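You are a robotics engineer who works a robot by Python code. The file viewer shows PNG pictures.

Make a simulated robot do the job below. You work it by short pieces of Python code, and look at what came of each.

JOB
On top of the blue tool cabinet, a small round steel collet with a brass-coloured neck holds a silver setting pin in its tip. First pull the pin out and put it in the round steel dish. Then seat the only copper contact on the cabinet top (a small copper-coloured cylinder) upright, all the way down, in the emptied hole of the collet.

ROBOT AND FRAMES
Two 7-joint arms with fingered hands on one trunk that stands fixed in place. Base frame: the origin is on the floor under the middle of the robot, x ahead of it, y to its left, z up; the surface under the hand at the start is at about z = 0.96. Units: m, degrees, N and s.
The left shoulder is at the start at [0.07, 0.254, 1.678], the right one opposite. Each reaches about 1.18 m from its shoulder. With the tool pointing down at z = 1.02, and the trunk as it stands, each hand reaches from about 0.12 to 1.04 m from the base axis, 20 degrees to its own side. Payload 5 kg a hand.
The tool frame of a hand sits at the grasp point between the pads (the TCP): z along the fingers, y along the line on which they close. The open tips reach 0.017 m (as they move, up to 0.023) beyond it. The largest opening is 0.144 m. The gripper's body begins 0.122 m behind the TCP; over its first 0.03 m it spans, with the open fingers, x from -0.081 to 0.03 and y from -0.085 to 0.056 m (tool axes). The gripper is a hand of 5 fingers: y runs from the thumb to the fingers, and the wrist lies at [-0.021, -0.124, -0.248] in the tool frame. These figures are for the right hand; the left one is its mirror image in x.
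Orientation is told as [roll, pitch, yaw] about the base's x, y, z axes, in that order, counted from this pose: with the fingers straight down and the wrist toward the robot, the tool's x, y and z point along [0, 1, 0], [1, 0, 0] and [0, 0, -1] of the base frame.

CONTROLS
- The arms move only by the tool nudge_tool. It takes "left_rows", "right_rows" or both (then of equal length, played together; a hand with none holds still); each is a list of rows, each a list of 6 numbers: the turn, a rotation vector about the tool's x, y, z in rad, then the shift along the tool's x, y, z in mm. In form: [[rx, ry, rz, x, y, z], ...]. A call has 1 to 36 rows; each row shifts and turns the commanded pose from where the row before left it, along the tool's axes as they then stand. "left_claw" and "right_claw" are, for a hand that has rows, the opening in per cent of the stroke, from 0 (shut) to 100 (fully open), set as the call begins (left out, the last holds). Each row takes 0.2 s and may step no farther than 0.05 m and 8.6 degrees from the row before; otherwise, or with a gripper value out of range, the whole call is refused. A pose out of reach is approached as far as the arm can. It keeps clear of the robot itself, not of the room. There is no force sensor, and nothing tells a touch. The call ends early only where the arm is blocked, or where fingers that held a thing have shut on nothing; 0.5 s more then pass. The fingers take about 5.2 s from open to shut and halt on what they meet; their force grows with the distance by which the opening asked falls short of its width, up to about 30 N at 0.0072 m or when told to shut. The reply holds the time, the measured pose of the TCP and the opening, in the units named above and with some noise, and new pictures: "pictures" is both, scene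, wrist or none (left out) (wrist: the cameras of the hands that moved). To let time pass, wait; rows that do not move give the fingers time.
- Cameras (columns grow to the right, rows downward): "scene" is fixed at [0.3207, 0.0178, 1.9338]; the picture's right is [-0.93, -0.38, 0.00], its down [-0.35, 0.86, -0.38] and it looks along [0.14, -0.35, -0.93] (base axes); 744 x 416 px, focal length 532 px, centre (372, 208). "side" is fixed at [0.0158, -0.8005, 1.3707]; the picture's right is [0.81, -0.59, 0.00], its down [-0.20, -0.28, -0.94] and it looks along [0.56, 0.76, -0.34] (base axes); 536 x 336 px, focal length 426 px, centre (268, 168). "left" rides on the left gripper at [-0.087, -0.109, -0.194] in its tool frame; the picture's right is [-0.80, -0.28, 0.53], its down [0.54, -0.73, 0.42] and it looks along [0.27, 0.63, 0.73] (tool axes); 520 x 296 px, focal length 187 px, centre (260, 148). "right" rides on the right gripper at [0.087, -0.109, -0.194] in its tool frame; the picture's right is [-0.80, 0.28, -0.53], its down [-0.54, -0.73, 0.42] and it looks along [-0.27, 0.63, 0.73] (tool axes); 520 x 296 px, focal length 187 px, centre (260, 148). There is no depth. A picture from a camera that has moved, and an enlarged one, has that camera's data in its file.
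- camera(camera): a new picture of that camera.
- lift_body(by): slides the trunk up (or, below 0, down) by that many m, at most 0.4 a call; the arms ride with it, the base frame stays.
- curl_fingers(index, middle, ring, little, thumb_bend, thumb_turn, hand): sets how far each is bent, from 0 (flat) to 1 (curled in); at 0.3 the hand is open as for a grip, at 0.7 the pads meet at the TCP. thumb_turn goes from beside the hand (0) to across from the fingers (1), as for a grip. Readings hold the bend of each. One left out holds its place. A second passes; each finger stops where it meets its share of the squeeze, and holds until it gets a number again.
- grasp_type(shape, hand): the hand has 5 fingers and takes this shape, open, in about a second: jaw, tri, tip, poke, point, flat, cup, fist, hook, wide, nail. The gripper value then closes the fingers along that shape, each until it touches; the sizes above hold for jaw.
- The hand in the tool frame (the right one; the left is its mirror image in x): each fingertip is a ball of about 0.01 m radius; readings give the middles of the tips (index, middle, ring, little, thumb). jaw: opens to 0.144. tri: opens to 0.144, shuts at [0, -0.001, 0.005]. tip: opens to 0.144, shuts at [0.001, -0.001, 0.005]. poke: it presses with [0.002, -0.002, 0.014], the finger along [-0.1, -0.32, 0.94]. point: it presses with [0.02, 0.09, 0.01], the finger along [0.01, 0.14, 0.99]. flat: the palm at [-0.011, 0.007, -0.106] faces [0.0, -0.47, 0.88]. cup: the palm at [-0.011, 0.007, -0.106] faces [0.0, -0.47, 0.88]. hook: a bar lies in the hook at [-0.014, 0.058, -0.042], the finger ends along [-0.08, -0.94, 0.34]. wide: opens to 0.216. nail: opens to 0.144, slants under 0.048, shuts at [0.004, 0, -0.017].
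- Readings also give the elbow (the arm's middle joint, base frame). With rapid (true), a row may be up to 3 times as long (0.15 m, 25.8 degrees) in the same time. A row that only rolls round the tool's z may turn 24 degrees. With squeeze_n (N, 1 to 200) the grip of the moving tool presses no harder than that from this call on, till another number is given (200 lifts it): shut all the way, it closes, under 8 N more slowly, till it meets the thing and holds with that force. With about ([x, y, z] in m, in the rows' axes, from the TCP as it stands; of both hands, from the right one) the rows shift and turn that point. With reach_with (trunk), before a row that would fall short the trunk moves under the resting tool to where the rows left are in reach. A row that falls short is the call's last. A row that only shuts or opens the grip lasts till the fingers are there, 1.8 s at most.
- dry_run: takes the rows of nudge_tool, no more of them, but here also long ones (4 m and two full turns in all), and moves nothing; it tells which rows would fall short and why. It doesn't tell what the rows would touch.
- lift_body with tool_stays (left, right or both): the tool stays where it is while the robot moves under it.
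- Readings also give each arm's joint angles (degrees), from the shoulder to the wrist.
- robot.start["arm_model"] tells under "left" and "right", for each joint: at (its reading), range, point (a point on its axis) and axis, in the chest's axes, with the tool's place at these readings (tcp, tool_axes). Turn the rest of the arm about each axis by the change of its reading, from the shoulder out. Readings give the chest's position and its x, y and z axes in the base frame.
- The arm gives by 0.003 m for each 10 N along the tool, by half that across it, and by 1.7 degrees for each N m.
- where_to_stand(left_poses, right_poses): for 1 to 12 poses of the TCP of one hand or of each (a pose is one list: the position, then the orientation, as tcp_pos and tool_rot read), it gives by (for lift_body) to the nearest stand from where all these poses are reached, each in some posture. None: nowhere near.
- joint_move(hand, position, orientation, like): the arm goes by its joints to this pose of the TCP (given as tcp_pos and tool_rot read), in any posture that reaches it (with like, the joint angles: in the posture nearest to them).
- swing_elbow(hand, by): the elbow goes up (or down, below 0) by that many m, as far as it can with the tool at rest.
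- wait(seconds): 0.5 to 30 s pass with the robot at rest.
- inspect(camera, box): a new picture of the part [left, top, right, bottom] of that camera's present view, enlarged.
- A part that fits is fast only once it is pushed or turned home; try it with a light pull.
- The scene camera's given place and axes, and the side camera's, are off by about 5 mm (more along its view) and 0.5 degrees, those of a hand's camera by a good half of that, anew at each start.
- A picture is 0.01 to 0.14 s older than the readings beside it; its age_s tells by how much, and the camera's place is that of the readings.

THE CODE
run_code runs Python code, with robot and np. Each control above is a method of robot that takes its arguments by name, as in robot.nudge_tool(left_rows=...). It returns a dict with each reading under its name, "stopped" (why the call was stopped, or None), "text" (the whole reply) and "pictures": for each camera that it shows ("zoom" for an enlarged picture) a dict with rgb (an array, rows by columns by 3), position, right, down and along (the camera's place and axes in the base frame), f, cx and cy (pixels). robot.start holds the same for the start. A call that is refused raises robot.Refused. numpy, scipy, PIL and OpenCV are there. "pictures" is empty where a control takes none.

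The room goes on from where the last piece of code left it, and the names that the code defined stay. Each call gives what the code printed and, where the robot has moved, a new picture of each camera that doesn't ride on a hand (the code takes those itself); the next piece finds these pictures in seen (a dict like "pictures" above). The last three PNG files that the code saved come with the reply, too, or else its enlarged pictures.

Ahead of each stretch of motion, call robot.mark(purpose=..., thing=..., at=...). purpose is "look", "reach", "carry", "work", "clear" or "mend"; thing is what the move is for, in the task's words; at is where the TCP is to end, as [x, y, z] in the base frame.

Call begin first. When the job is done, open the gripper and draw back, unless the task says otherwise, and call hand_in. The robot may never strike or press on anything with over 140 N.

Request:
begin()

```text
The code runs in /workdir/runs/start0.
time: 0.0
left_tcp_pos: [0.8325, -0.0488, 1.295]
left_tool_rot: [0.2, 0.2, 0.1]
left_gripper_width: 0.1436
left_shape: jaw
left_bend: [0.3, 0.3, 0.3, 0.3, 0.3, 0.97]
left_fingertips: [[-0.0096, 0.0811, 0.0054], [0.0157, 0.082, 0.0058], [0.0389, 0.0828, 0.0005], [0.0615, 0.0801, -0.0259], [0.0004, -0.0833, 0.0032]]
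left_joint angles: [58.3, 13.0, -61.7, 86.6, 24.7, -86.1, 57.7]
left_elbow: [0.4721, 0.3304, 1.451]
right_tcp_pos: [0.4181, -0.4353, 1.2534]
right_tool_rot: [0.2, 0.2, 0.0]
right_gripper_width: 0.1437
right_shape: jaw
right_bend: [0.3, 0.3, 0.3, 0.3, 0.3, 0.97]
right_fingertips: [[0.0095, 0.0806, 0.0049], [-0.0166, 0.082, 0.0063], [-0.0385, 0.0833, -0.0002], [-0.0609, 0.0812, -0.0264], [0.0004, -0.0832, 0.0023]]
right_joint angles: [-37.3, 41.0, 27.8, 144.4, 39.2, -73.5, 19.9]
right_elbow: [-0.1139, -0.5737, 1.387]
trunk travel left (down, up): [-0.776, 0.164]
chest position: [0.0071, -0.0037, 1.6776]
chest axes: [[1.0, 0.0004, -0.0041], [-0.0004, 1.0, 0.002], [0.0041, -0.002, 1.0]]
at 0 s; pictures: scene, side
```

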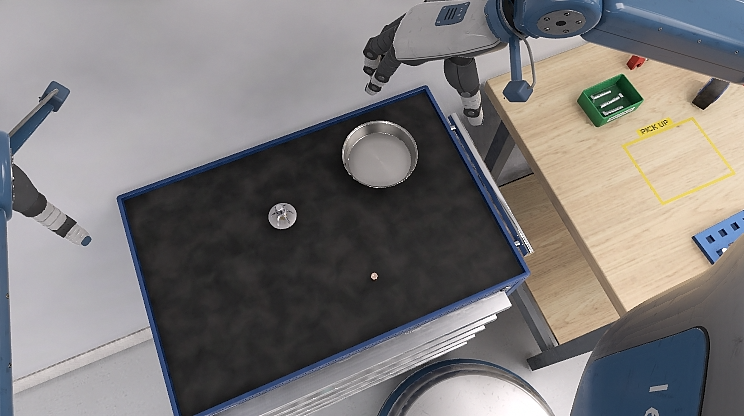

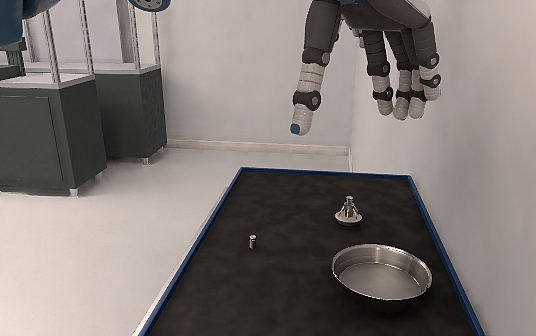

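```python
from PIL import Image
import json
print(robot.start.keys())
for k,v in robot.start.items():
    if k not in('pictures','text'): print(k,v)
def save(p,name):
    Image.fromarray(np.asarray(p['rgb']).astype(np.uint8)).save(name)
def info(p): return {k:(np.round(v,4).tolist() if k!='rgb' else np.shape(v)) for k,v in p.items()}
for k,p in robot.start['pictures'].items(): print(k,info(p))
z1=robot.inspect(camera='scene',box=[253,192,313,240]); print(z1['text']); print(info(z1['pictures']['zoom']))
z2=robot.inspect(camera='side',box=[318,186,378,234])
z3=robot.inspect(camera='side',box=[228,222,278,262])
save(z1['pictures']['zoom'],'a.png');save(z2['pictures']['zoom'],'b.png');save(z3['pictures']['zoom'],'c.png')
```

```text
dict_keys(['stopped', 'text', 'time', 'left_tcp_pos', 'left_tool_rot', 'left_gripper_width', 'left_shape', 'left_bend', 'left_fingertips', 'left_joint angles', 'left_elbow', 'right_tcp_pos', 'right_tool_rot', 'right_gripper_width', 'right_shape', 'right_bend', 'right_fingertips', 'right_joint angles', 'right_elbow', 'trunk travel left (down, up)', 'chest position', 'chest axes', 'pictures', 'arm_model'])
stopped None
time 0.0
left_tcp_pos [0.8325, -0.0488, 1.295]
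left_tool_rot [0.2, 0.2, 0.1]
left_gripper_width 0.1436
left_shape jaw
left_bend [0.3, 0.3, 0.3, 0.3, 0.3, 0.97]
left_fingertips [[-0.0096, 0.0811, 0.0054], [0.0157, 0.082, 0.0058], [0.0389, 0.0828, 0.0005], [0.0615, 0.0801, -0.0259], [0.0004, -0.0833, 0.0032]]
left_joint angles [58.3, 13.0, -61.7, 86.6, 24.7, -86.1, 57.7]
left_elbow [0.4721, 0.3304, 1.451]
right_tcp_pos [0.4181, -0.4353, 1.2534]
right_tool_rot [0.2, 0.2, 0.0]
right_gripper_width 0.1437
right_shape jaw
right_bend [0.3, 0.3, 0.3, 0.3, 0.3, 0.97]
right_fingertips [[0.0095, 0.0806, 0.0049], [-0.0166, 0.082, 0.0063], [-0.0385, 0.0833, -0.0002], [-0.0609, 0.0812, -0.0264], [0.0004, -0.0832, 0.0023]]
right_joint angles [-37.3, 41.0, 27.8, 144.4, 39.2, -73.5, 19.9]
right_elbow [-0.1139, -0.5737, 1.387]
trunk travel left (down, up) [-0.776, 0.164]
chest position [0.0071, -0.0037, 1.6776]
chest axes [[1.0, 0.0004, -0.0041], [-0.0004, 1.0, 0.002], [0.0041, -0.002, 1.0]]
arm_model {'left': {'at': [58.26, 12.98, -61.66, 86.59, 24.66, -86.13, 57.72], 'range': [[-66.0, 170.0], [-23.0, 147.0], [-147.0, 147.0], [2.0, 144.0], [-164.0, 164.0], [-115.0, 115.0], [-172.0, 172.0]], 'point': [[0.0632, 0.175, 0.0004], [0.0632, 0.257, 0.0002], [0.1798, 0.2884, -0.0714], [0.4667, 0.3316, -0.2277], [0.5593, 0.2248, -0.2086], [0.6959, -0.0227, -0.1286], [0.7293, -0.0227, -0.1723]], 'axis': [[0.0, -1.0, 0.002], [0.5226, 0.0017, 0.8526], [-0.8308, -0.2236, 0.5097], [-0.3691, -0.4641, -0.8052], [-0.4653, 0.8423, -0.2722], [-0.6711, -0.5362, -0.512], [-0.6073, 0.0015, 0.7945]], 'slides': [False, False, False, False, False, False, False], 'tcp': [0.8219, -0.0445, -0.3759], 'tool_axes': [[-0.0011, 1.0, -0.0027], [1.0, 0.0011, 0.0068], [0.0068, -0.0027, -1.0]]}, 'right': {'at': [-37.29, 40.96, 27.83, 144.41, 39.16, -73.55, 19.94], 'range':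 [[-66.0, 170.0], [-23.0, 147.0], [-147.0, 147.0], [2.0, 144.0], [-164.0, 164.0], [-115.0, 115.0], [-172.0, 172.0]], 'point': [[0.0632, -0.1684, 0.001], [0.0632, -0.2504, 0.0012], [-0.0007, -0.3426, -0.0832], [-0.1185, -0.5702, -0.2904], [0.0204, -0.5483, -0.2665], [0.2813, -0.4518, -0.172], [0.3147, -0.4518, -0.2158]], 'axis': [[0.0, -1.0, 0.002], [-0.798, 0.0012, 0.6026], [-0.4551, -0.6567, -0.6014], [-0.0233, -0.6663, 0.7453], [0.8881, 0.3285, 0.3214], [0.2718, -0.9394, 0.2091], [0.607, -0.0012, -0.7947]], 'slides': [False, False, False, False, False, False, False], 'tcp': [0.4072, -0.4309, -0.4195], 'tool_axes': [[-0.0009, 1.0, -0.0022], [1.0, 0.0009, 0.0065], [0.0065, -0.0022, -1.0]]}}
scene {'position': [0.3207, 0.0178, 1.9338], 'right': [-0.9269, -0.3754, 0.0], 'down': [-0.3474, 0.8576, -0.3794], 'along': [0.1424, -0.3516, -0.9253], 'f': 532.4, 'cx': 372.0, 'cy': 208.0, 'age_s': 0.031, 'rgb': (416, 744, 3)}
right {'position': [0.3078, -0.3481, 1.4467], 'right': [0.2849, -0.7972, 0.5322], 'down': [-0.7262, -0.542, -0.423], 'along': [0.6257, -0.266, -0.7333], 'f': 186.8, 'cx': 260.0, 'cy': 148.0, 'age_s': 0.023, 'rgb': (296, 520, 3)}
left {'position': [0.7233, -0.1351, 1.4878], 'right': [-0.2836, -0.7959, -0.535], 'down': [-0.7269, 0.5422, -0.4213], 'along': [0.6254, 0.2694, -0.7323], 'f': 186.8, 'cx': 260.0, 'cy': 148.0, 'age_s': 0.038, 'rgb': (296, 520, 3)}
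side {'position': [0.0158, -0.8005, 1.3707], 'right': [0.8061, -0.5918, 0.0], 'down': [-0.2038, -0.2776, -0.9388], 'along': [0.5556, 0.7568, -0.3444], 'f': 426.1, 'cx': 268.0, 'cy': 168.0, 'age_s': 0.013, 'rgb': (336, 536, 3)}
8.67 times; it has an f, cx and cy of its own
{'position': [0.3207, 0.0178, 1.9338], 'right': [-0.9269, -0.3754, 0.0], 'down': [-0.3474, 0.8576, -0.3794], 'along': [0.1424, -0.3516, -0.9253], 'f': 4614.5, 'cx': 1143.3, 'cy': 138.7, 'age_s': 0.031, 'rgb': (416, 744, 3)}
at 0 s; pictures: a.png, b.png, c.png
```

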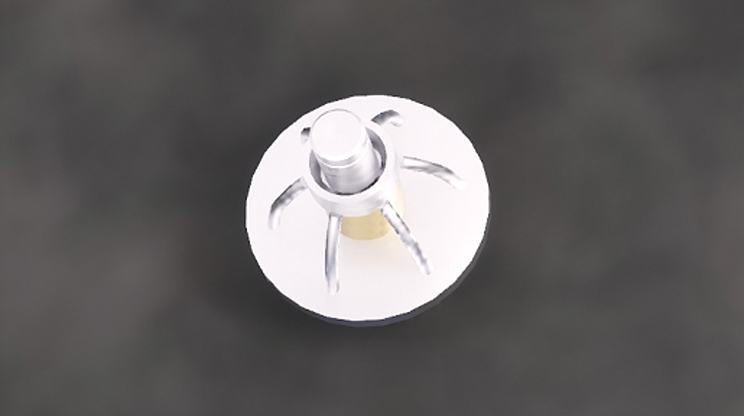

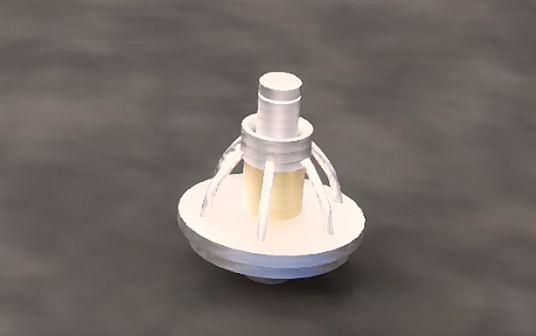

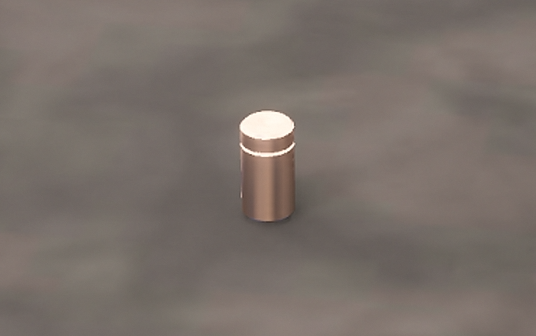

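```python
z4=robot.inspect(camera='scene',box=[354,261,394,291])
save(z4['pictures']['zoom'],'a.png')
r=robot.camera(camera='right'); l=robot.camera(camera='left')
for n,p in (('b.png',r['pictures']['right']),('c.png',l['pictures']['left'])):
    Image.fromarray(np.asarray(p['rgb']).astype(np.uint8)).resize((1040,592),Image.LANCZOS).save(n)
for z in (z1,z2,z3,z4): print(info(z['pictures']['zoom']))
```

```text
{'position': [0.3207, 0.0178, 1.9338], 'right': [-0.9269, -0.3754, 0.0], 'down': [-0.3474, 0.8576, -0.3794], 'along': [0.1424, -0.3516, -0.9253], 'f': 4614.5, 'cx': 1143.3, 'cy': 138.7, 'age_s': 0.031, 'rgb': (416, 744, 3)}
{'position': [0.0158, -0.8005, 1.3707], 'right': [0.8061, -0.5918, 0.0], 'down': [-0.2038, -0.2776, -0.9388], 'along': [0.5556, 0.7568, -0.3444], 'f': 2982.8, 'cx': -292.0, 'cy': -126.0, 'age_s': 0.013, 'rgb': (336, 536, 3)}
{'position': [0.0158, -0.8005, 1.3707], 'right': [0.8061, -0.5918, 0.0], 'down': [-0.2038, -0.2776, -0.9388], 'along': [0.5556, 0.7568, -0.3444], 'f': 3579.4, 'cx': 394.0, 'cy': -453.6, 'age_s': 0.013, 'rgb': (336, 536, 3)}
{'position': [0.3207, 0.0178, 1.9338], 'right': [-0.9269, -0.3754, 0.0], 'down': [-0.3474, 0.8576, -0.3794], 'along': [0.1424, -0.3516, -0.9253], 'f': 7383.2, 'cx': 344.3, 'cy': -734.9, 'age_s': 0.031, 'rgb': (416, 744, 3)}
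at 0 s; pictures: a.png, b.png, c.png
```

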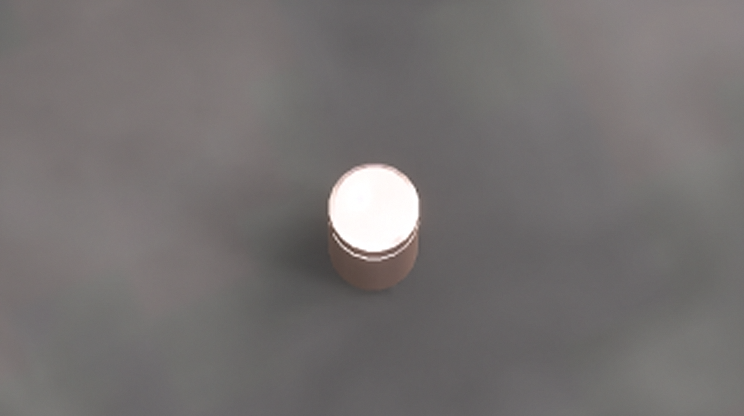

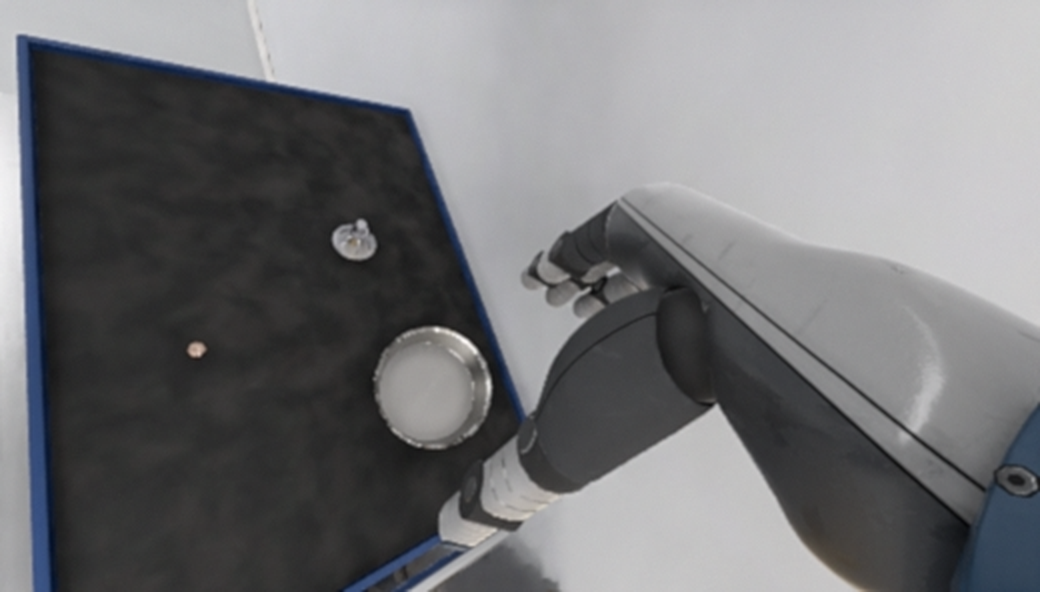

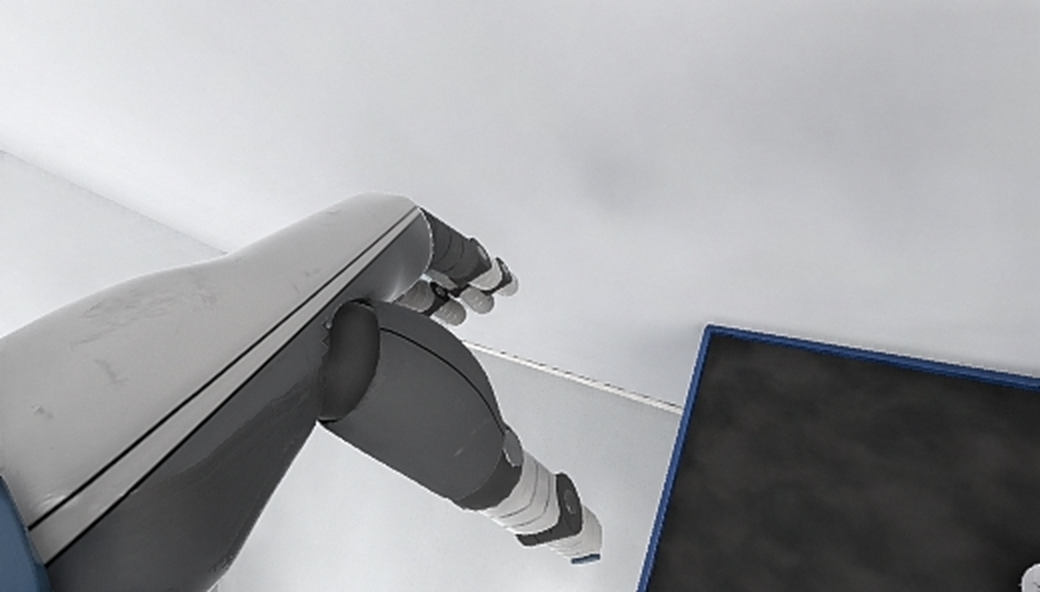

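```python
def ray(p,u,v):
    d=np.array(p['along'])+np.array(p['right'])*(u-p['cx'])/p['f']+np.array(p['down'])*(v-p['cy'])/p['f']
    return np.array(p['position'],float),d/np.linalg.norm(d)
def tri(*rs):
    A=np.zeros((3,3));b=np.zeros(3)
    for o,d in rs:
        M=np.eye(3)-np.outer(d,d);A+=M;b+=M@o
    x=np.linalg.solve(A,b)
    return x,[round(float(np.linalg.norm(np.cross(x-o,d))),4) for o,d in rs]
def onz(p,u,v,z):
    o,d=ray(p,u,v);return o+d*(z-o[2])/d[2]
def proj(p,x):
    d=np.array(x)-np.array(p['position']);w=d@np.array(p['along'])
    return np.array([p['cx']+p['f']*(d@np.array(p['right']))/w,p['cy']+p['f']*(d@np.array(p['down']))/w])
Z=lambda z:z['pictures']['zoom']
np.set_printoptions(precision=4,suppress=True)
print('pin top',tri(ray(Z(z1),337,134),ray(Z(z2),280,80)))
print('disc ctr',tri(ray(Z(z1),367,208),ray(Z(z2),272,212)))
print('contact top',tri(ray(Z(z4),374,208),ray(Z(z3),267,125)))
z5=robot.inspect(camera='right',box=[152,100,202,140])
z6=robot.inspect(camera='right',box=[78,160,118,190])
z7=robot.inspect(camera='side',box=[322,232,442,322])
save(Z(z5),'a.png');save(Z(z6),'b.png');save(Z(z7),'c.png')
```

```text
pin top (array([ 0.6191, -0.2637,  1.0189]), [0.0034, 0.0034])
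disc ctr (array([ 0.6195, -0.2636,  0.9762]), [0.0031, 0.0031])
contact top (array([ 0.4107, -0.2199,  0.9774]), [0.003, 0.003])
at 0 s; pictures: a.png, b.png, c.png
```

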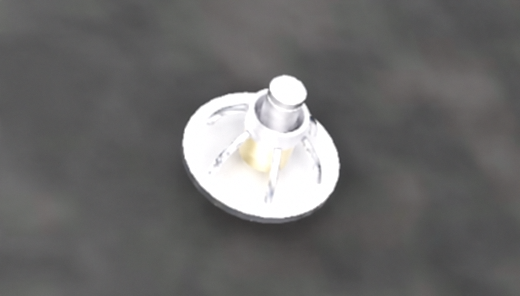

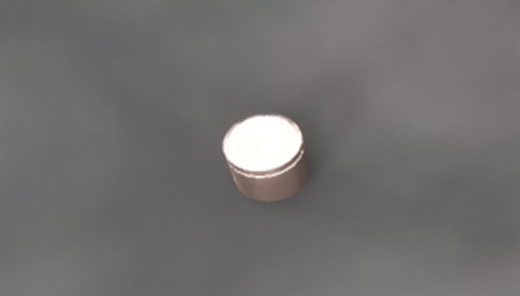

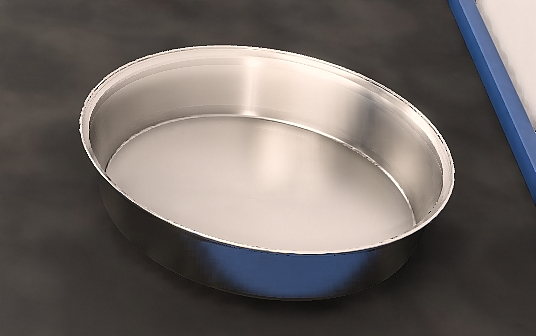

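```python
print('pin top',tri(ray(Z(z1),337,134),ray(Z(z2),280,80),ray(Z(z5),287,90)))
print('pin top sc+r',tri(ray(Z(z1),337,134),ray(Z(z5),287,90)))
print('pin top sd+r',tri(ray(Z(z2),280,80),ray(Z(z5),287,90)))
print('contact top',tri(ray(Z(z4),374,208),ray(Z(z3),267,125),ray(Z(z6),263,143)))
print('contact top',tri(ray(Z(z3),267,125),ray(Z(z6),263,143)))
print('contact top',tri(ray(Z(z4),374,208),ray(Z(z6),263,143)))
z8=robot.inspect(camera='side',box=[333,192,363,212])
z9=robot.inspect(camera='side',box=[328,205,368,235])
z10=robot.inspect(camera='scene',box=[330,110,430,200])
save(Z(z8),'a.png');save(Z(z9),'b.png');save(Z(z10),'c.png')
for z in (z5,z6,z7,z8,z9,z10): print(info(Z(z)))
```

```text
pin top (array([ 0.6197, -0.263 ,  1.0194]), [0.0033, 0.0038, 0.0014])
pin top sc+r (array([ 0.6194, -0.2636,  1.0235]), [0.0013, 0.0013])
pin top sd+r (array([ 0.6207, -0.2607,  1.0169]), [0.0021, 0.0021])
contact top (array([ 0.4108, -0.2192,  0.9776]), [0.0032, 0.0029, 0.001])
contact top (array([ 0.4106, -0.2169,  0.9753]), [0.0012, 0.0012])
contact top (array([ 0.4114, -0.2198,  0.9825]), [0.0014, 0.0014])
{'position': [0.3078, -0.3481, 1.4467], 'right': [0.2849, -0.7972, 0.5322], 'down': [-0.7262, -0.542, -0.423], 'along': [0.6257, -0.266, -0.7333], 'f': 1382.1, 'cx': 874.2, 'cy': 355.2, 'age_s': 0.023, 'rgb': (296, 520, 3)}
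{'position': [0.3078, -0.3481, 1.4467], 'right': [0.2849, -0.7972, 0.5322], 'down': [-0.7262, -0.542, -0.423], 'along': [0.6257, -0.266, -0.7333], 'f': 1842.7, 'cx': 1858.4, 'cy': -118.4, 'age_s': 0.023, 'rgb': (296, 520, 3)}
{'position': [0.0158, -0.8005, 1.3707], 'right': [0.8061, -0.5918, 0.0], 'down': [-0.2038, -0.2776, -0.9388], 'along': [0.5556, 0.7568, -0.3444], 'f': 1590.8, 'cx': -157.6, 'cy': -238.9, 'age_s': 0.013, 'rgb': (336, 536, 3)}
{'position': [0.0158, -0.8005, 1.3707], 'right': [0.8061, -0.5918, 0.0], 'down': [-0.2038, -0.2776, -0.9388], 'along': [0.5556, 0.7568, -0.3444], 'f': 6817.8, 'cx': -1012.0, 'cy': -376.0, 'age_s': 0.013, 'rgb': (336, 536, 3)}
{'position': [0.0158, -0.8005, 1.3707], 'right': [0.8061, -0.5918, 0.0], 'down': [-0.2038, -0.2776, -0.9388], 'along': [0.5556, 0.7568, -0.3444], 'f': 4772.5, 'cx': -628.0, 'cy': -414.4, 'age_s': 0.013, 'rgb': (336, 536, 3)}
{'position': [0.3207, 0.0178, 1.9338], 'right': [-0.9269, -0.3754, 0.0], 'down': [-0.3474, 0.8576, -0.3794], 'along': [0.1424, -0.3516, -0.9253], 'f': 2461.1, 'cx': 335.0, 'cy': 453.0, 'age_s': 0.031, 'rgb': (416, 744, 3)}
at 0 s; pictures: a.png, b.png, c.png
```

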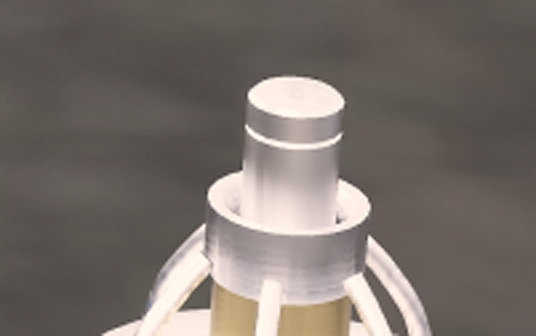

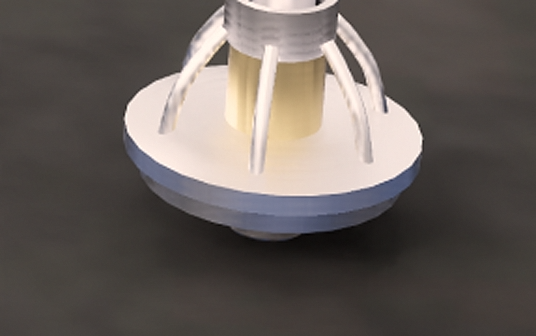

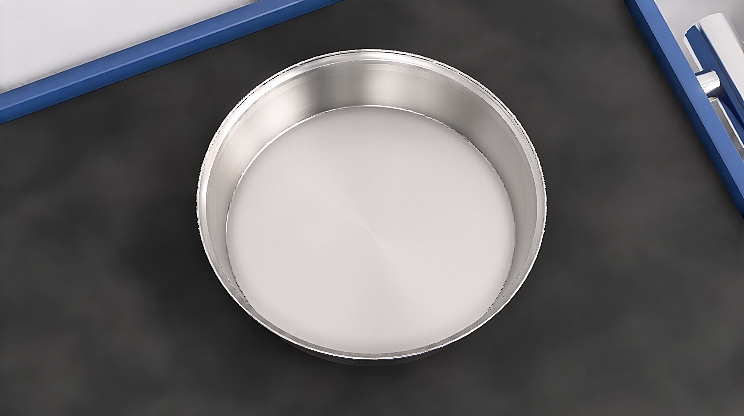

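```python
from scipy.spatial.transform import Rotation as Rot
from scipy.optimize import least_squares
za=robot.inspect(camera='side',box=[275,85,345,145])
zb=robot.inspect(camera='side',box=[365,60,455,130])
zc=robot.inspect(camera='right',box=[200,110,340,290])
save(Z(za),'a.png');save(Z(zb),'b.png');save(Z(zc),'c.png')
def fitcircle(obs,x0):
    def res(x):
        return [np.linalg.norm(onz(p,u,v,x[2])[:2]-x[:2])-x[3] for p,u,v in obs]
    s=least_squares(res,x0);return s.x,np.round(s.fun,4)
rim=[(Z(z10),*q) for q in [(196,205),(547,205),(370,49),(372,359)]]+[(Z(z7),*q) for q in [(80,122),(454,175),(220,45),(310,254)]]
print('rim',fitcircle(rim,[0.5,-0.44,0.99,0.07]))
fl=[(Z(z10),*q) for q in [(227,232),(515,232),(370,106)]]+[(Z(z7),*q) for q in [(107,168),(415,220),(220,114),(330,138)]]
print('floor',fitcircle(fl,[0.5,-0.44,0.96,0.06]))
def height(p,u,v,xy):
    o,d=ray(p,u,v);t=((np.array(xy)-o[:2])@d[:2])/(d[:2]@d[:2]);return o+t*d
xy=[0.6207,-0.2607]
for n,p,u,v in [('pin top',Z(z8),296,97),('ring top',Z(z8),288,203),('disc',Z(z9),274,131),('foot',Z(z9),266,226)]: print(n,height(p,u,v,xy))
for n,u,v in [('top',267,125),('bot',268,207)]: print(n,height(Z(z3),u,v,[0.4106,-0.2169]))
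```

```text
rim (array([ 0.4919, -0.4506,  0.9983,  0.0751]), array([ 0.0017, -0.0014,  0.0024, -0.0026,  0.0027, -0.0034, -0.0005,
        0.0011]))
floor (array([ 0.4916, -0.4493,  0.9672,  0.0642]), array([ 0.0005, -0.0016,  0.0039,  0.0008, -0.0023,  0.0008, -0.002 ]))
pin top [ 0.6195 -0.2593  1.0155]
ring top [ 0.6195 -0.2593  1.0007]
disc [ 0.6197 -0.2596  0.9723]
foot [ 0.6196 -0.2594  0.9526]
top [ 0.4096 -0.2162  0.9752]
bot [ 0.4096 -0.2162  0.9543]
at 0 s; pictures: a.png, b.png, c.png
```

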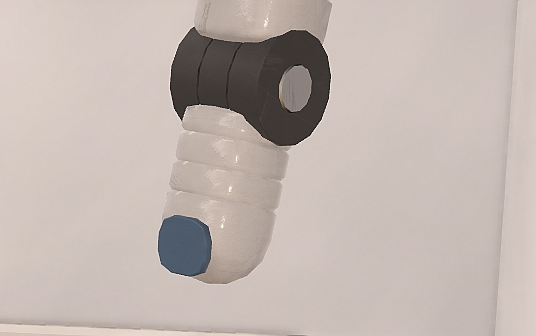

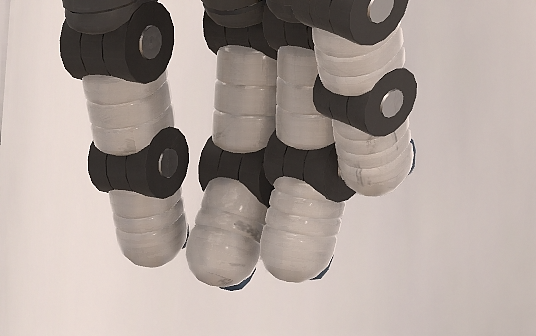

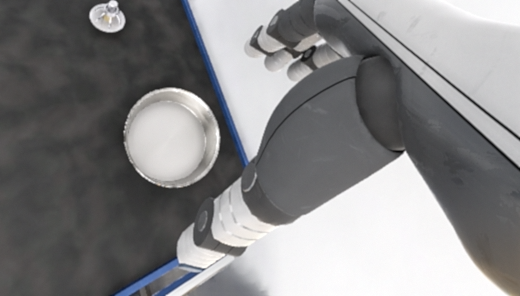

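```python
import cv2
R0=np.array([[0,1,0],[1,0,0],[0,0,-1.]]).T
def Rm(rpy): return Rot.from_euler('xyz',rpy,degrees=True).as_matrix()@R0
def tipsW(r,h='right'):
    return np.array(r[h+'_tcp_pos'])+np.array(r[h+'_fingertips'])@Rm(r[h+'_tool_rot']).T
def overlay(p,pts,rad,name,col=(0,255,0)):
    im=np.ascontiguousarray(np.asarray(p['rgb']).astype(np.uint8))
    for x in pts:
        uv=proj(p,x);w=(np.array(x)-np.array(p['position']))@np.array(p['along'])
        cv2.circle(im,(int(uv[0]*16),int(uv[1]*16)),int(rad*p['f']/w*16),col,1,cv2.LINE_AA,4)
    Image.fromarray(im).save(name)
print(za.keys())
T=tipsW(robot.start)
overlay(Z(za),T,0.01,'a.png');overlay(Z(zb),T,0.01,'b.png')
zd=robot.inspect(camera='scene',box=[350,45,500,135])
overlay(Z(zd),T,0.01,'c.png')
cmd={'p':np.array(robot.start['right_tcp_pos']),'R':Rm(robot.start['right_tool_rot'])}
def rows_for(poses,c=None):
    c=c or cmd;p,R=c['p'],c['R'];rows=[]
    for q,Q in poses:
        rows.append(list(Rot.from_matrix(R.T@Q).as_rotvec())+list(R.T@(np.array(q)-p)*1000));p,R=np.array(q),Q
    return [[float(a) for a in r] for r in rows]
for yaw in (-45,-30,-15,0,20):
    Q=Rm([0,0,yaw])
    d=robot.dry_run(right_rows=rows_for([([0.62,-0.262,1.06],Q),([0.62,-0.262,1.015],Q),([0.62,-0.262,1.06],Q),([0.492,-0.45,1.05],Q),([0.492,-0.45,0.98],Q),([0.492,-0.45,1.05],Q),([0.411,-0.218,1.03],Q),([0.411,-0.218,0.975],Q),([0.62,-0.262,1.06],Q)]))
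    print(yaw,d['text'])
```

```text
dict_keys(['stopped', 'text', '5.60 times; it has an f, cx and cy of its own', 'pictures'])
-45 every row is in reach
right fingertips at the last pose, as now bent (base frame): [[0.682, -0.313, 1.056], [0.665, -0.331, 1.055], [0.65, -0.348, 1.061], [0.632, -0.361, 1.087], [0.56, -0.203, 1.057]]
-30 every row is in reach
right fingertips at the last pose, as now bent (base frame): [[0.693, -0.294, 1.056], [0.681, -0.317, 1.055], [0.671, -0.337, 1.061], [0.657, -0.355, 1.087], [0.546, -0.22, 1.058]]
-15 every row is in reach
right fingertips at the last pose, as now bent (base frame): [[0.699, -0.274, 1.056], [0.693, -0.298, 1.055], [0.688, -0.321, 1.061], [0.68, -0.341, 1.087], [0.538, -0.24, 1.058]]
0 every row is in reach
right fingertips at the last pose, as now bent (base frame): [[0.699, -0.253, 1.056], [0.7, -0.278, 1.055], [0.701, -0.301, 1.061], [0.698, -0.323, 1.087], [0.535, -0.262, 1.058]]
20 every row is in reach
right fingertips at the last pose, as now bent (base frame): [[0.691, -0.226, 1.056], [0.701, -0.249, 1.055], [0.71, -0.27, 1.061], [0.714, -0.292, 1.087], [0.54, -0.29, 1.058]]
at 0 s; pictures: scene, side, a.png, b.png, c.png
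```

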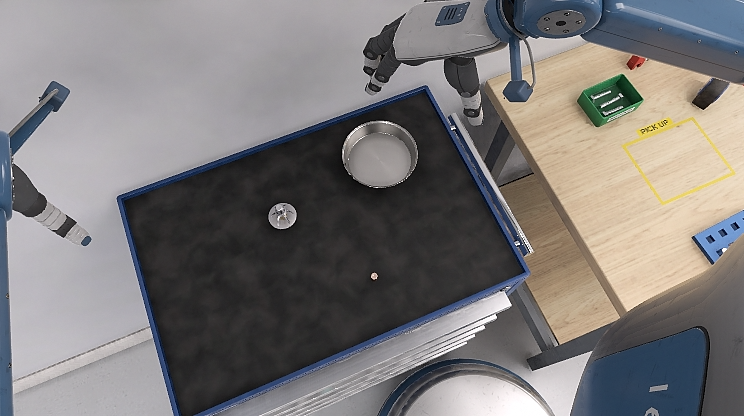

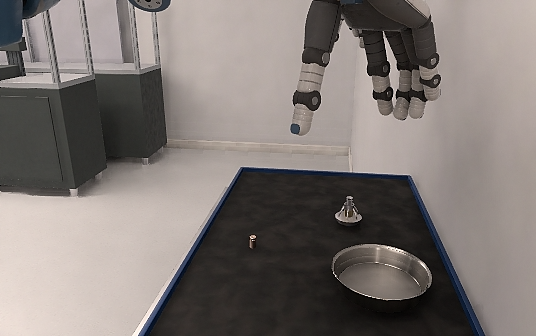

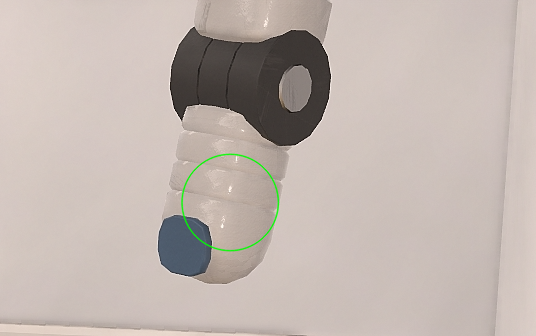

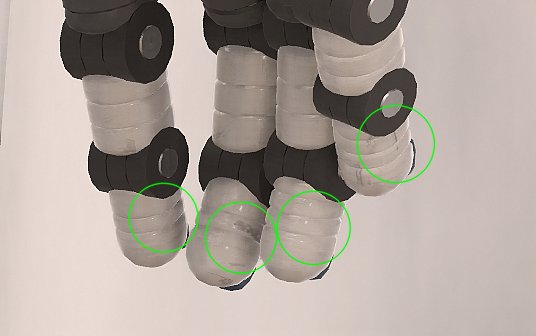

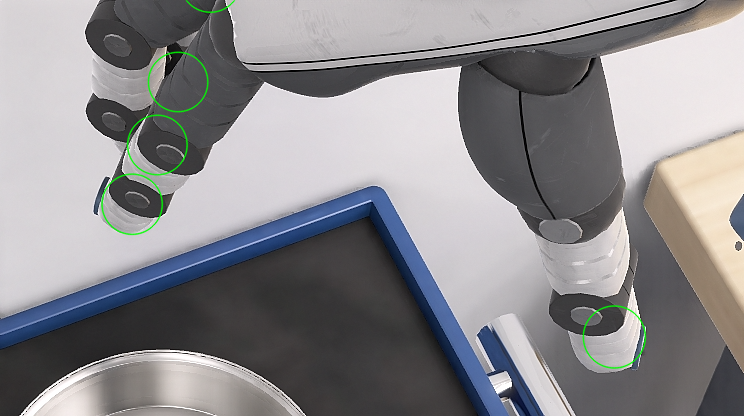

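```python
sc=robot.start['pictures']['scene']
print('corners',[onz(sc,u,v,0.97) for u,v in [(117,196),(428,86),(531,274)]])
print('skirting',[onz(sc,u,v,0.0) for u,v in [(20,392),(148,340)]])
robot.mark(purpose='reach',thing='silver setting pin',at=[0.620,-0.263,1.020])
r=robot.grasp_type(shape='tip',hand='right');print(r['text'])
```

```text
corners [array([ 0.9454, -0.1831,  0.97  ]), array([ 0.4638, -0.6577,  0.97  ]), array([ 0.1448, -0.3365,  0.97  ])]
skirting [array([1.4834, 0.3711, 0.    ]), array([1.1673, 0.0538, 0.    ])]
time: 0.9
left_tcp_pos: [0.8323, -0.0491, 1.2944]
left_tool_rot: [0.2, 0.2, 0.1]
left_gripper_width: 0.1436
left_shape: jaw
left_bend: [0.3, 0.3, 0.3, 0.3, 0.3, 0.97]
left_fingertips: [[-0.0096, 0.0811, 0.0054], [0.0157, 0.082, 0.0058], [0.0389, 0.0828, 0.0005], [0.0615, 0.0801, -0.0259], [0.0004, -0.0833, 0.0032]]
left_joint angles: [58.3, 13.0, -61.6, 86.6, 24.7, -86.3, 57.7]
left_elbow: [0.4717, 0.3289, 1.4524]
right_tcp_pos: [0.4176, -0.435, 1.2533]
right_tool_rot: [0.2, 0.2, -0.1]
right_gripper_width: 0.14
right_shape: tip
right_bend: [0.32, 0.9, 0.94, 0.93, 0.31, 0.97]
right_fingertips: [[0.0007, 0.0765, 0.0064], [-0.013, -0.0049, -0.0596], [-0.0378, -0.0114, -0.0758], [-0.0521, -0.0131, -0.0795], [0.0004, -0.0832, 0.0023]]
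right_joint angles: [-37.3, 40.9, 27.7, 144.4, 39.1, -73.6, 20.0]
right_elbow: [-0.1139, -0.5737, 1.387]
trunk travel left (down, up): [-0.776, 0.164]
chest position: [0.0069, -0.0037, 1.6776]
chest axes: [[1.0, -0.0001, -0.0039], [0.0001, 1.0, 0.002], [0.0039, -0.002, 1.0]]
at 1 s; pictures: scene, side
```

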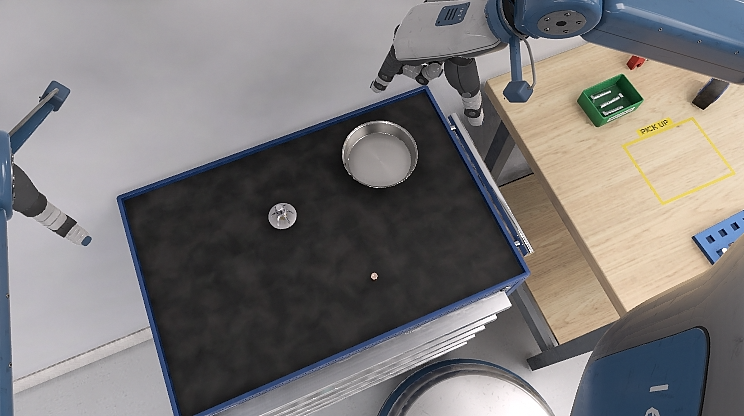

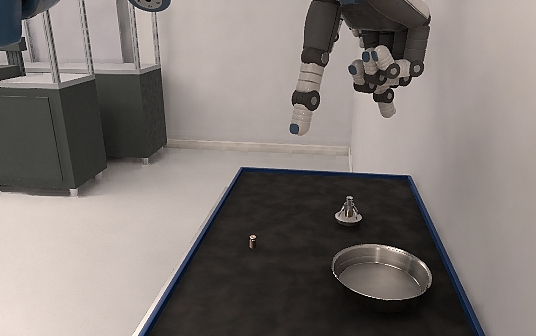

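```python
from scipy.spatial.transform import Slerp
def bez(P,t):
    P=[np.array(p,float) for p in P]
    while len(P)>1:P=[(1-t)*a+t*b for a,b in zip(P,P[1:])]
    return P[0]
def path(ctrl,Q=None,n=10,ease=True):
    Q=cmd['R'] if Q is None else Q
    S=Slerp([0,1],Rot.from_matrix([cmd['R'],Q]))
    ts=np.linspace(0,1,201);pts=np.array([bez([cmd['p']]+list(ctrl),t) for t in ts])
    L=np.r_[0,np.cumsum(np.linalg.norm(np.diff(pts,axis=0),axis=1))]
    out=[]
    for i in range(1,n+1):
        s=i/n
        if ease:s=0.5-0.5*np.cos(np.pi*s)
        t=np.interp(s*L[-1],L,ts) if L[-1]>1e-9 else s
        out.append((bez([cmd['p']]+list(ctrl),t),S(min(1,s)).as_matrix()))
    return out
log=[]
def show(r):
    print('t',r['time'],'stopped',r['stopped'],'tcp',r['right_tcp_pos'],r['right_tool_rot'],'cmd',cmd['p'],'w',r['right_gripper_width'],'idx',r['right_fingertips'][0],'th',r['right_fingertips'][4],'q',r['right_joint angles'])
def go(poses,**kw):
    global last
    r=robot.nudge_tool(right_rows=rows_for(poses),**kw)
    cmd['p'],cmd['R']=np.array(poses[-1][0]),poses[-1][1]
    last=r;log.append(r);show(r)
    if r['stopped']:print(r['text'])
    return r
def zoomat(cam,x,half):
    p=robot.camera(camera=cam)['pictures'][cam]
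    u,v=proj(p,x);H,W=np.shape(p['rgb'])[:2];hw=half*W/H
    return Z(robot.inspect(camera=cam,box=[int(round(u-hw)),int(round(v-half)),int(round(u+hw)),int(round(v+half))]))
Q=Rm([0,0,-25])
r=go(path([[0.60,-0.28,1.20],[0.620,-0.263,1.050]],Q,n=19),right_claw=22)
pin=np.array([0.620,-0.263,1.020])
A=zoomat('side',pin+[0,0,0.01],24);B=zoomat('right',pin+[0,0,0.01],30);C=zoomat('scene',pin+[0,0,0.01],34)
save(A,'a.png');save(B,'b.png');save(C,'c.png')
```

```text
t 6.0 stopped None tcp [0.6193, -0.2603, 1.0508] [-0.1, -0.2, -24.9] cmd [ 0.62  -0.263  1.05 ] w 0.0356 idx [0.0048, 0.0248, 0.0047] th [-0.0004, -0.0272, 0.0046] q [-1.1, 18.4, -18.4, 111.6, -10.3, -78.7, 48.0]
at 6 s; pictures: scene, side, a.png, b.png, c.png
```

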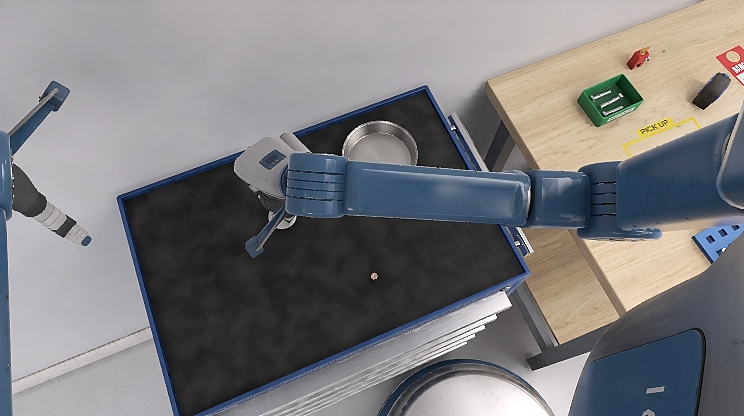

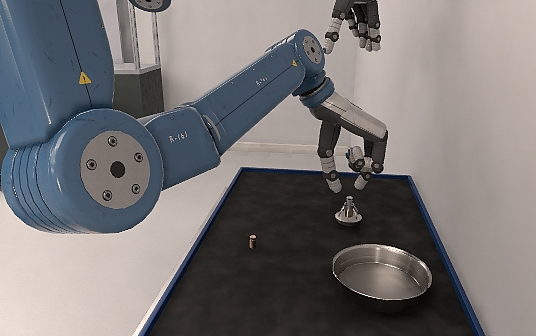

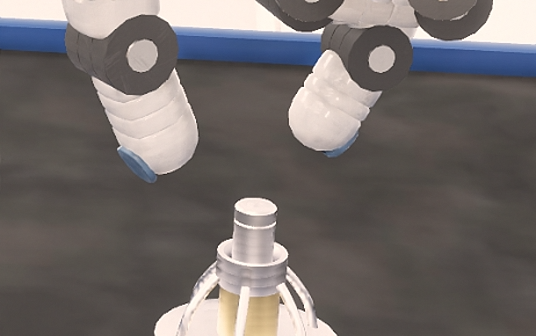

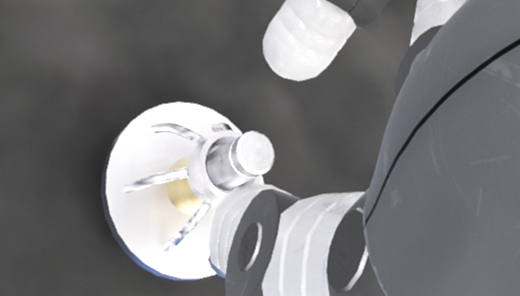

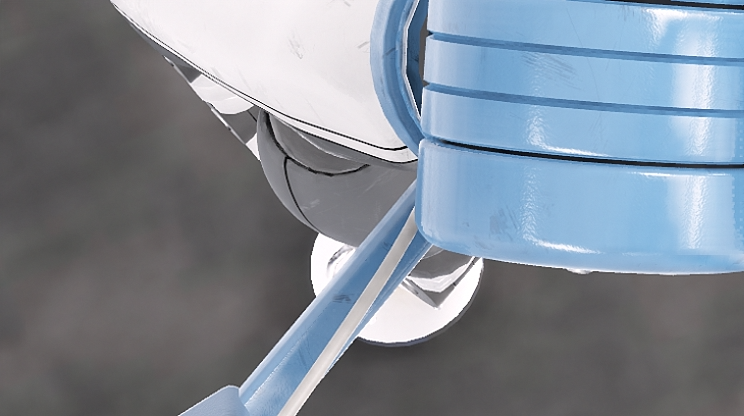

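```python
print(info(B));print(last['text'])
def big(p,name,s=2,circles=(),pts=(),crop=None):
    im=np.asarray(p['rgb']).astype(np.uint8)
    im=np.ascontiguousarray(cv2.resize(im,None,fx=s,fy=s,interpolation=cv2.INTER_CUBIC))
    for u,v,rr in circles: cv2.circle(im,(int(u*s*16),int(v*s*16)),int(rr*s*16),(0,255,0),1,cv2.LINE_AA,4)
    for u,v in pts: cv2.circle(im,(int(u*s*16),int(v*s*16)),16,(255,0,0),-1,cv2.LINE_AA,4)
    if crop: im=im[crop[1]*s:crop[3]*s,crop[0]*s:crop[2]*s]
    Image.fromarray(im).save(name)
big(A,'a.png',2,[(162,138,37),(321,119,32)],[(256,207)])
big(B,'b.png',2,[(296,47,33),(249,223,39)],[(254,153)])
def tool(x,r=None):
    r=r or last
    return Rm(r['right_tool_rot']).T@(np.array(x)-np.array(r['right_tcp_pos']))
for n,a,b in [('thumb',(162,138),(249,223)),('index',(321,119),(296,47)),('pin',(256,207),(254,153))]:
    x,e=tri(ray(A,*a),ray(B,*b));print(n,x,e,tool(x))
T=tipsW(last)
print(proj(A,T[4]),proj(A,T[0]),proj(B,T[4]),proj(B,T[0]))
print('pin by hand cam only',tri(ray(B,254,153),ray(Z(z5),287,90)))
```

```text
{'position': [0.5557, -0.1365, 1.244], 'right': [-0.0744, -0.8393, 0.5387], 'down': [-0.8857, -0.1926, -0.4223], 'along': [0.4581, -0.5085, -0.7291], 'f': 921.4, 'cx': 311.8, 'cy': -64.1, 'age_s': 0.041, 'rgb': (296, 520, 3)}
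time: 6.0
left_tcp_pos: [0.8325, -0.0489, 1.2943]
left_tool_rot: [0.2, 0.2, 0.1]
left_gripper_width: 0.1436
left_shape: jaw
left_bend: [0.3, 0.3, 0.3, 0.3, 0.3, 0.97]
left_fingertips: [[-0.0096, 0.0811, 0.0054], [0.0157, 0.082, 0.0058], [0.0389, 0.0828, 0.0005], [0.0615, 0.0801, -0.0259], [0.0004, -0.0833, 0.0032]]
left_joint angles: [58.3, 12.9, -61.7, 86.8, 24.6, -86.5, 57.8]
left_elbow: [0.4738, 0.3282, 1.451]
right_tcp_pos: [0.6193, -0.2603, 1.0508]
right_tool_rot: [-0.1, -0.2, -24.9]
right_gripper_width: 0.0356
right_shape: tip
right_bend: [0.62, 0.93, 0.95, 0.96, 0.61, 1.0]
right_fingertips: [[0.0048, 0.0248, 0.0047], [-0.0161, -0.0051, -0.0667], [-0.0346, -0.0098, -0.0784], [-0.0511, -0.0112, -0.0865], [-0.0004, -0.0272, 0.0046]]
right_joint angles: [-1.1, 18.4, -18.4, 111.6, -10.3, -78.7, 48.0]
right_elbow: [0.0952, -0.3903, 1.2282]
right joints allow a turn about the tool's z of: [70.0, -250.0]
trunk travel left (down, up): [-0.776, 0.164]
chest position: [0.0087, -0.0023, 1.6781]
chest axes: [[1.0, 0.0, -0.0051], [0.0, 1.0, 0.0009], [0.0051, -0.0009, 1.0]]
thumb [ 0.5947 -0.2488  1.0417] [0.0039, 0.0039] [ 0.0001 -0.0272  0.009 ]
index [ 0.6422 -0.2656  1.0422] [0.0039, 0.0039] [0.0048 0.023  0.0087]
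pin [ 0.6187 -0.2643  1.0193] [0.0037, 0.0037] [-0.0038  0.001   0.0315]
[175.8356 118.6469] [339.0037  98.3107] [249.2985 233.8752] [296.7422  48.0349]
pin by hand cam only (array([ 0.6193, -0.2635,  1.0239]), [0.0013, 0.0013])
at 6 s; pictures: a.png, b.png
```

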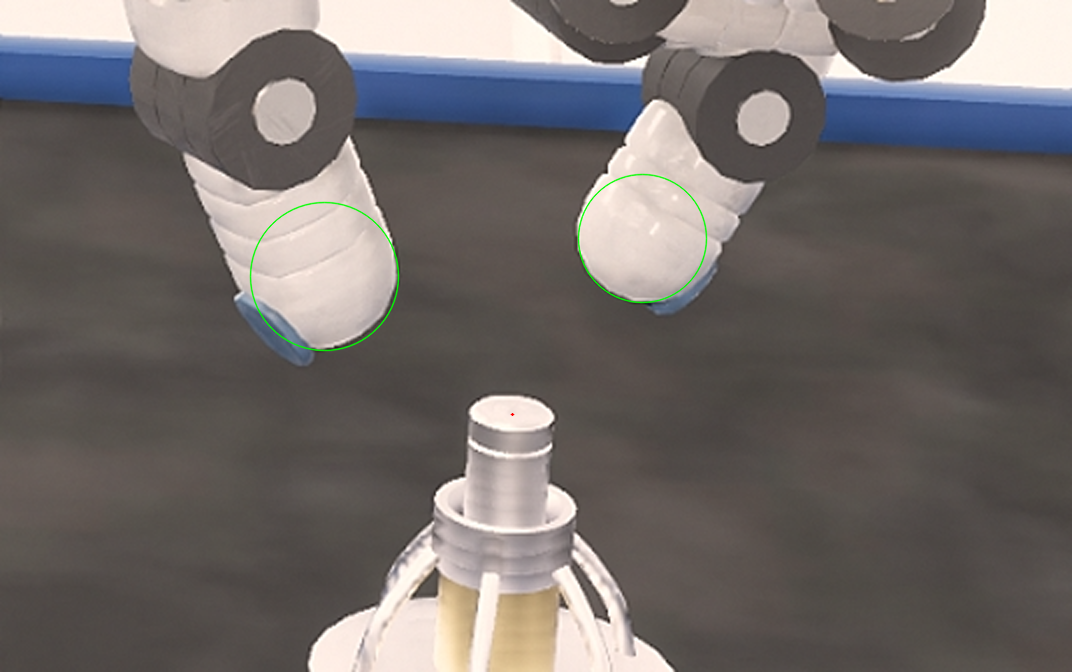

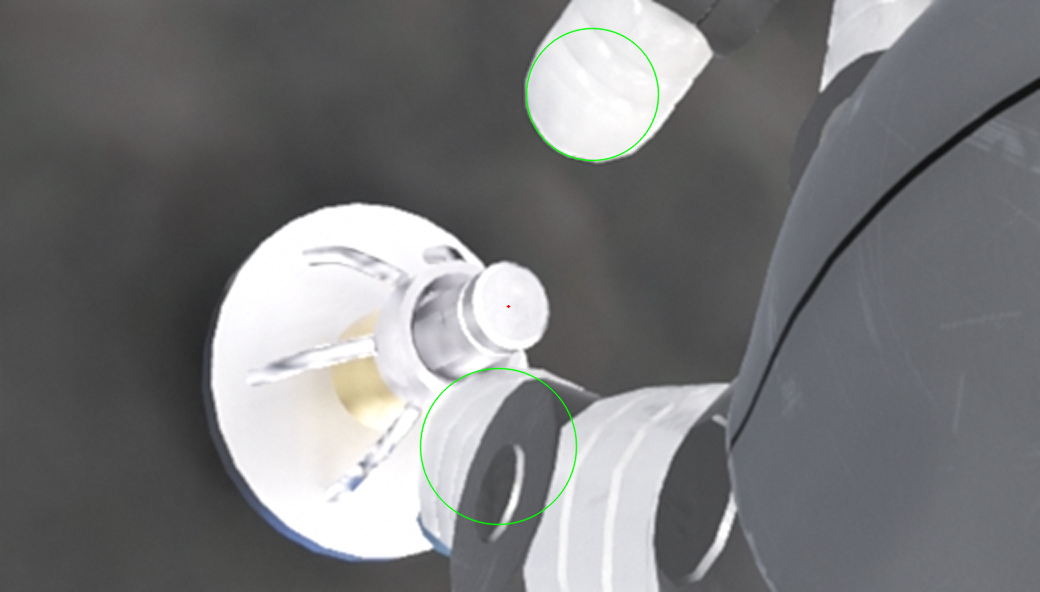

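```python
T0=tipsW(robot.start);T1=tipsW(last)
obs=[('side',Z(za),(216,231),T0[4],.001),('side',Z(zb),(152,233),T0[0],.001),('side',Z(zb),(222,251),T0[1],.001),('side',Z(zb),(297,245),T0[2],.001),
('scene',Z(zd),(131,205),T0[0],.0015),('scene',Z(zd),(605,340),T0[4],.0015),
('side',A,(162,138),T1[4],.0008),('side',A,(321,119),T1[0],.0008),('right',B,(296,47),T1[0],.0008),('right',B,(251,227),T1[4],.0015),
('scene',Z(z1),(337,134),'pin',.0003),('side',Z(z2),(280,80),'pin',.0003),('right',Z(z5),(287,90),'pin',.001),('right',B,(254,153),'pin',.0005),
('scene',Z(z4),(374,208),'con',.0003),('side',Z(z3),(267,125),'con',.0003),('right',Z(z6),(263,143),'con',.001)]
cams=['side','scene','right']
def corr(p,e):
    M=np.array([p['right'],p['down'],p['along']]).T
    M2=M@Rot.from_rotvec(e[3:]).as_matrix()
    q=dict(p);q['position']=np.array(p['position'])+M@e[:3];q['right'],q['down'],q['along']=M2.T
    return q
def bundle(obs,init):
    names=list(init)
    def res(x):
        E={c:x[6*i:6*i+6] for i,c in enumerate(cams)};P={n:x[18+3*i:21+3*i] for i,n in enumerate(names)}
        o=[]
        for c,p,uv,X,s in obs:
            X=P[X] if isinstance(X,str) else X
            q=corr(p,E[c]);w=(X-q['position'])@q['along']
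            o+=list((proj(q,X)-uv)*w/p['f']/s)
        for c in cams:
            k=0.55 if c=='right' else 1
            o+=list(E[c][:3]/(np.array([.004,.004,.007])*k))+list(E[c][3:]/(np.radians(.4)*k))
        return o
    s=least_squares(res,np.r_[np.zeros(18),np.concatenate([init[n] for n in names])],x_scale=0.001)
    return {c:s.x[6*i:6*i+6] for i,c in enumerate(cams)},{n:s.x[18+3*i:21+3*i] for i,n in enumerate(names)},s.fun
E,P,f=bundle(obs,{'pin':pin,'con':[0.411,-0.219,0.98]});print(E,P,np.round(f,1))
print(tool(P['pin']))
def tri2(A,a,B,b): return tri(ray(corr(A,E['side']),*a),ray(corr(B,E['right']),*b))
for n,a,b in [('thumb',(162,138),(251,227)),('index',(321,119),(296,47)),('pin',(256,207),(254,153))]:
    x,e=tri2(A,a,B,b);print(n,x,e,tool(x))
```

```text
{'side': array([ 0.0003, -0.0024, -0.0024,  0.0047,  0.0044,  0.0039]), 'scene': array([ 0.0006,  0.0002, -0.004 ,  0.0002,  0.0008, -0.0017]), 'right': array([-0.0005,  0.0008, -0.    ,  0.0004,  0.0032,  0.0034])} {'pin': array([ 0.6197, -0.2644,  1.0238]), 'con': array([ 0.411 , -0.2202,  0.9832])} [-0.1 -1.2 -1.1  0.5  0.9  1.   0.  -0.  -0.5  0.3  0.7 -0.2 -0.6  0.2
  0.7 -0.5 -0.  -0.5 -0.3  0.6 -0.1  0.   0.1 -0.1  0.7 -0.3 -0.3  0.5
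  0.  -0.  -0.1  0.   0.1 -0.3  0.1 -0.6 -0.3  0.7  0.6  0.6  0.1  0.1
 -0.6  0.   0.1 -0.3 -0.2  0.4 -0.   0.1  0.8  0.9]
[-0.0036  0.002   0.027 ]
thumb [ 0.5952 -0.2494  1.0463] [0.0002, 0.0002] [-0.0003 -0.0265  0.0044]
index [ 0.6433 -0.2664  1.046 ] [0.0002, 0.0002] [0.0046 0.0243 0.0049]
pin [ 0.6198 -0.2646  1.0235] [0.0002, 0.0002] [-0.0037  0.0022  0.0273]
at 6 s; pictures: none, as the robot has not moved
```

```python
tgt=cmd['p']+cmd['R']@np.array([-0.0055,0.0029,0.027])
robot.mark(purpose='reach',thing='silver setting pin',at=[0.6196,-0.2665,1.0238])
r=go(path([tgt+[0,0,0.018],tgt],n=6),right_claw=13)
pin=P['pin']
A2=zoomat('side',pin+[0,0,-0.012],22);B2=zoomat('right',pin,25)
big(A2,'a.png');big(B2,'b.png');print(tool(pin))
```

```text
t 7.7 stopped None tcp [0.6192, -0.2681, 1.0233] [-0.1, -0.2, -24.9] cmd [ 0.6203 -0.2692  1.023 ] w 0.0319 idx [0.0091, 0.0253, 0.0053] th [0.0003, -0.0198, 0.0038] q [-1.9, 18.4, -18.1, 108.6, -10.6, -74.9, 48.7]
[ 0.0035 -0.0011 -0.0005]
at 8 s; pictures: scene, side, a.png, b.png
```

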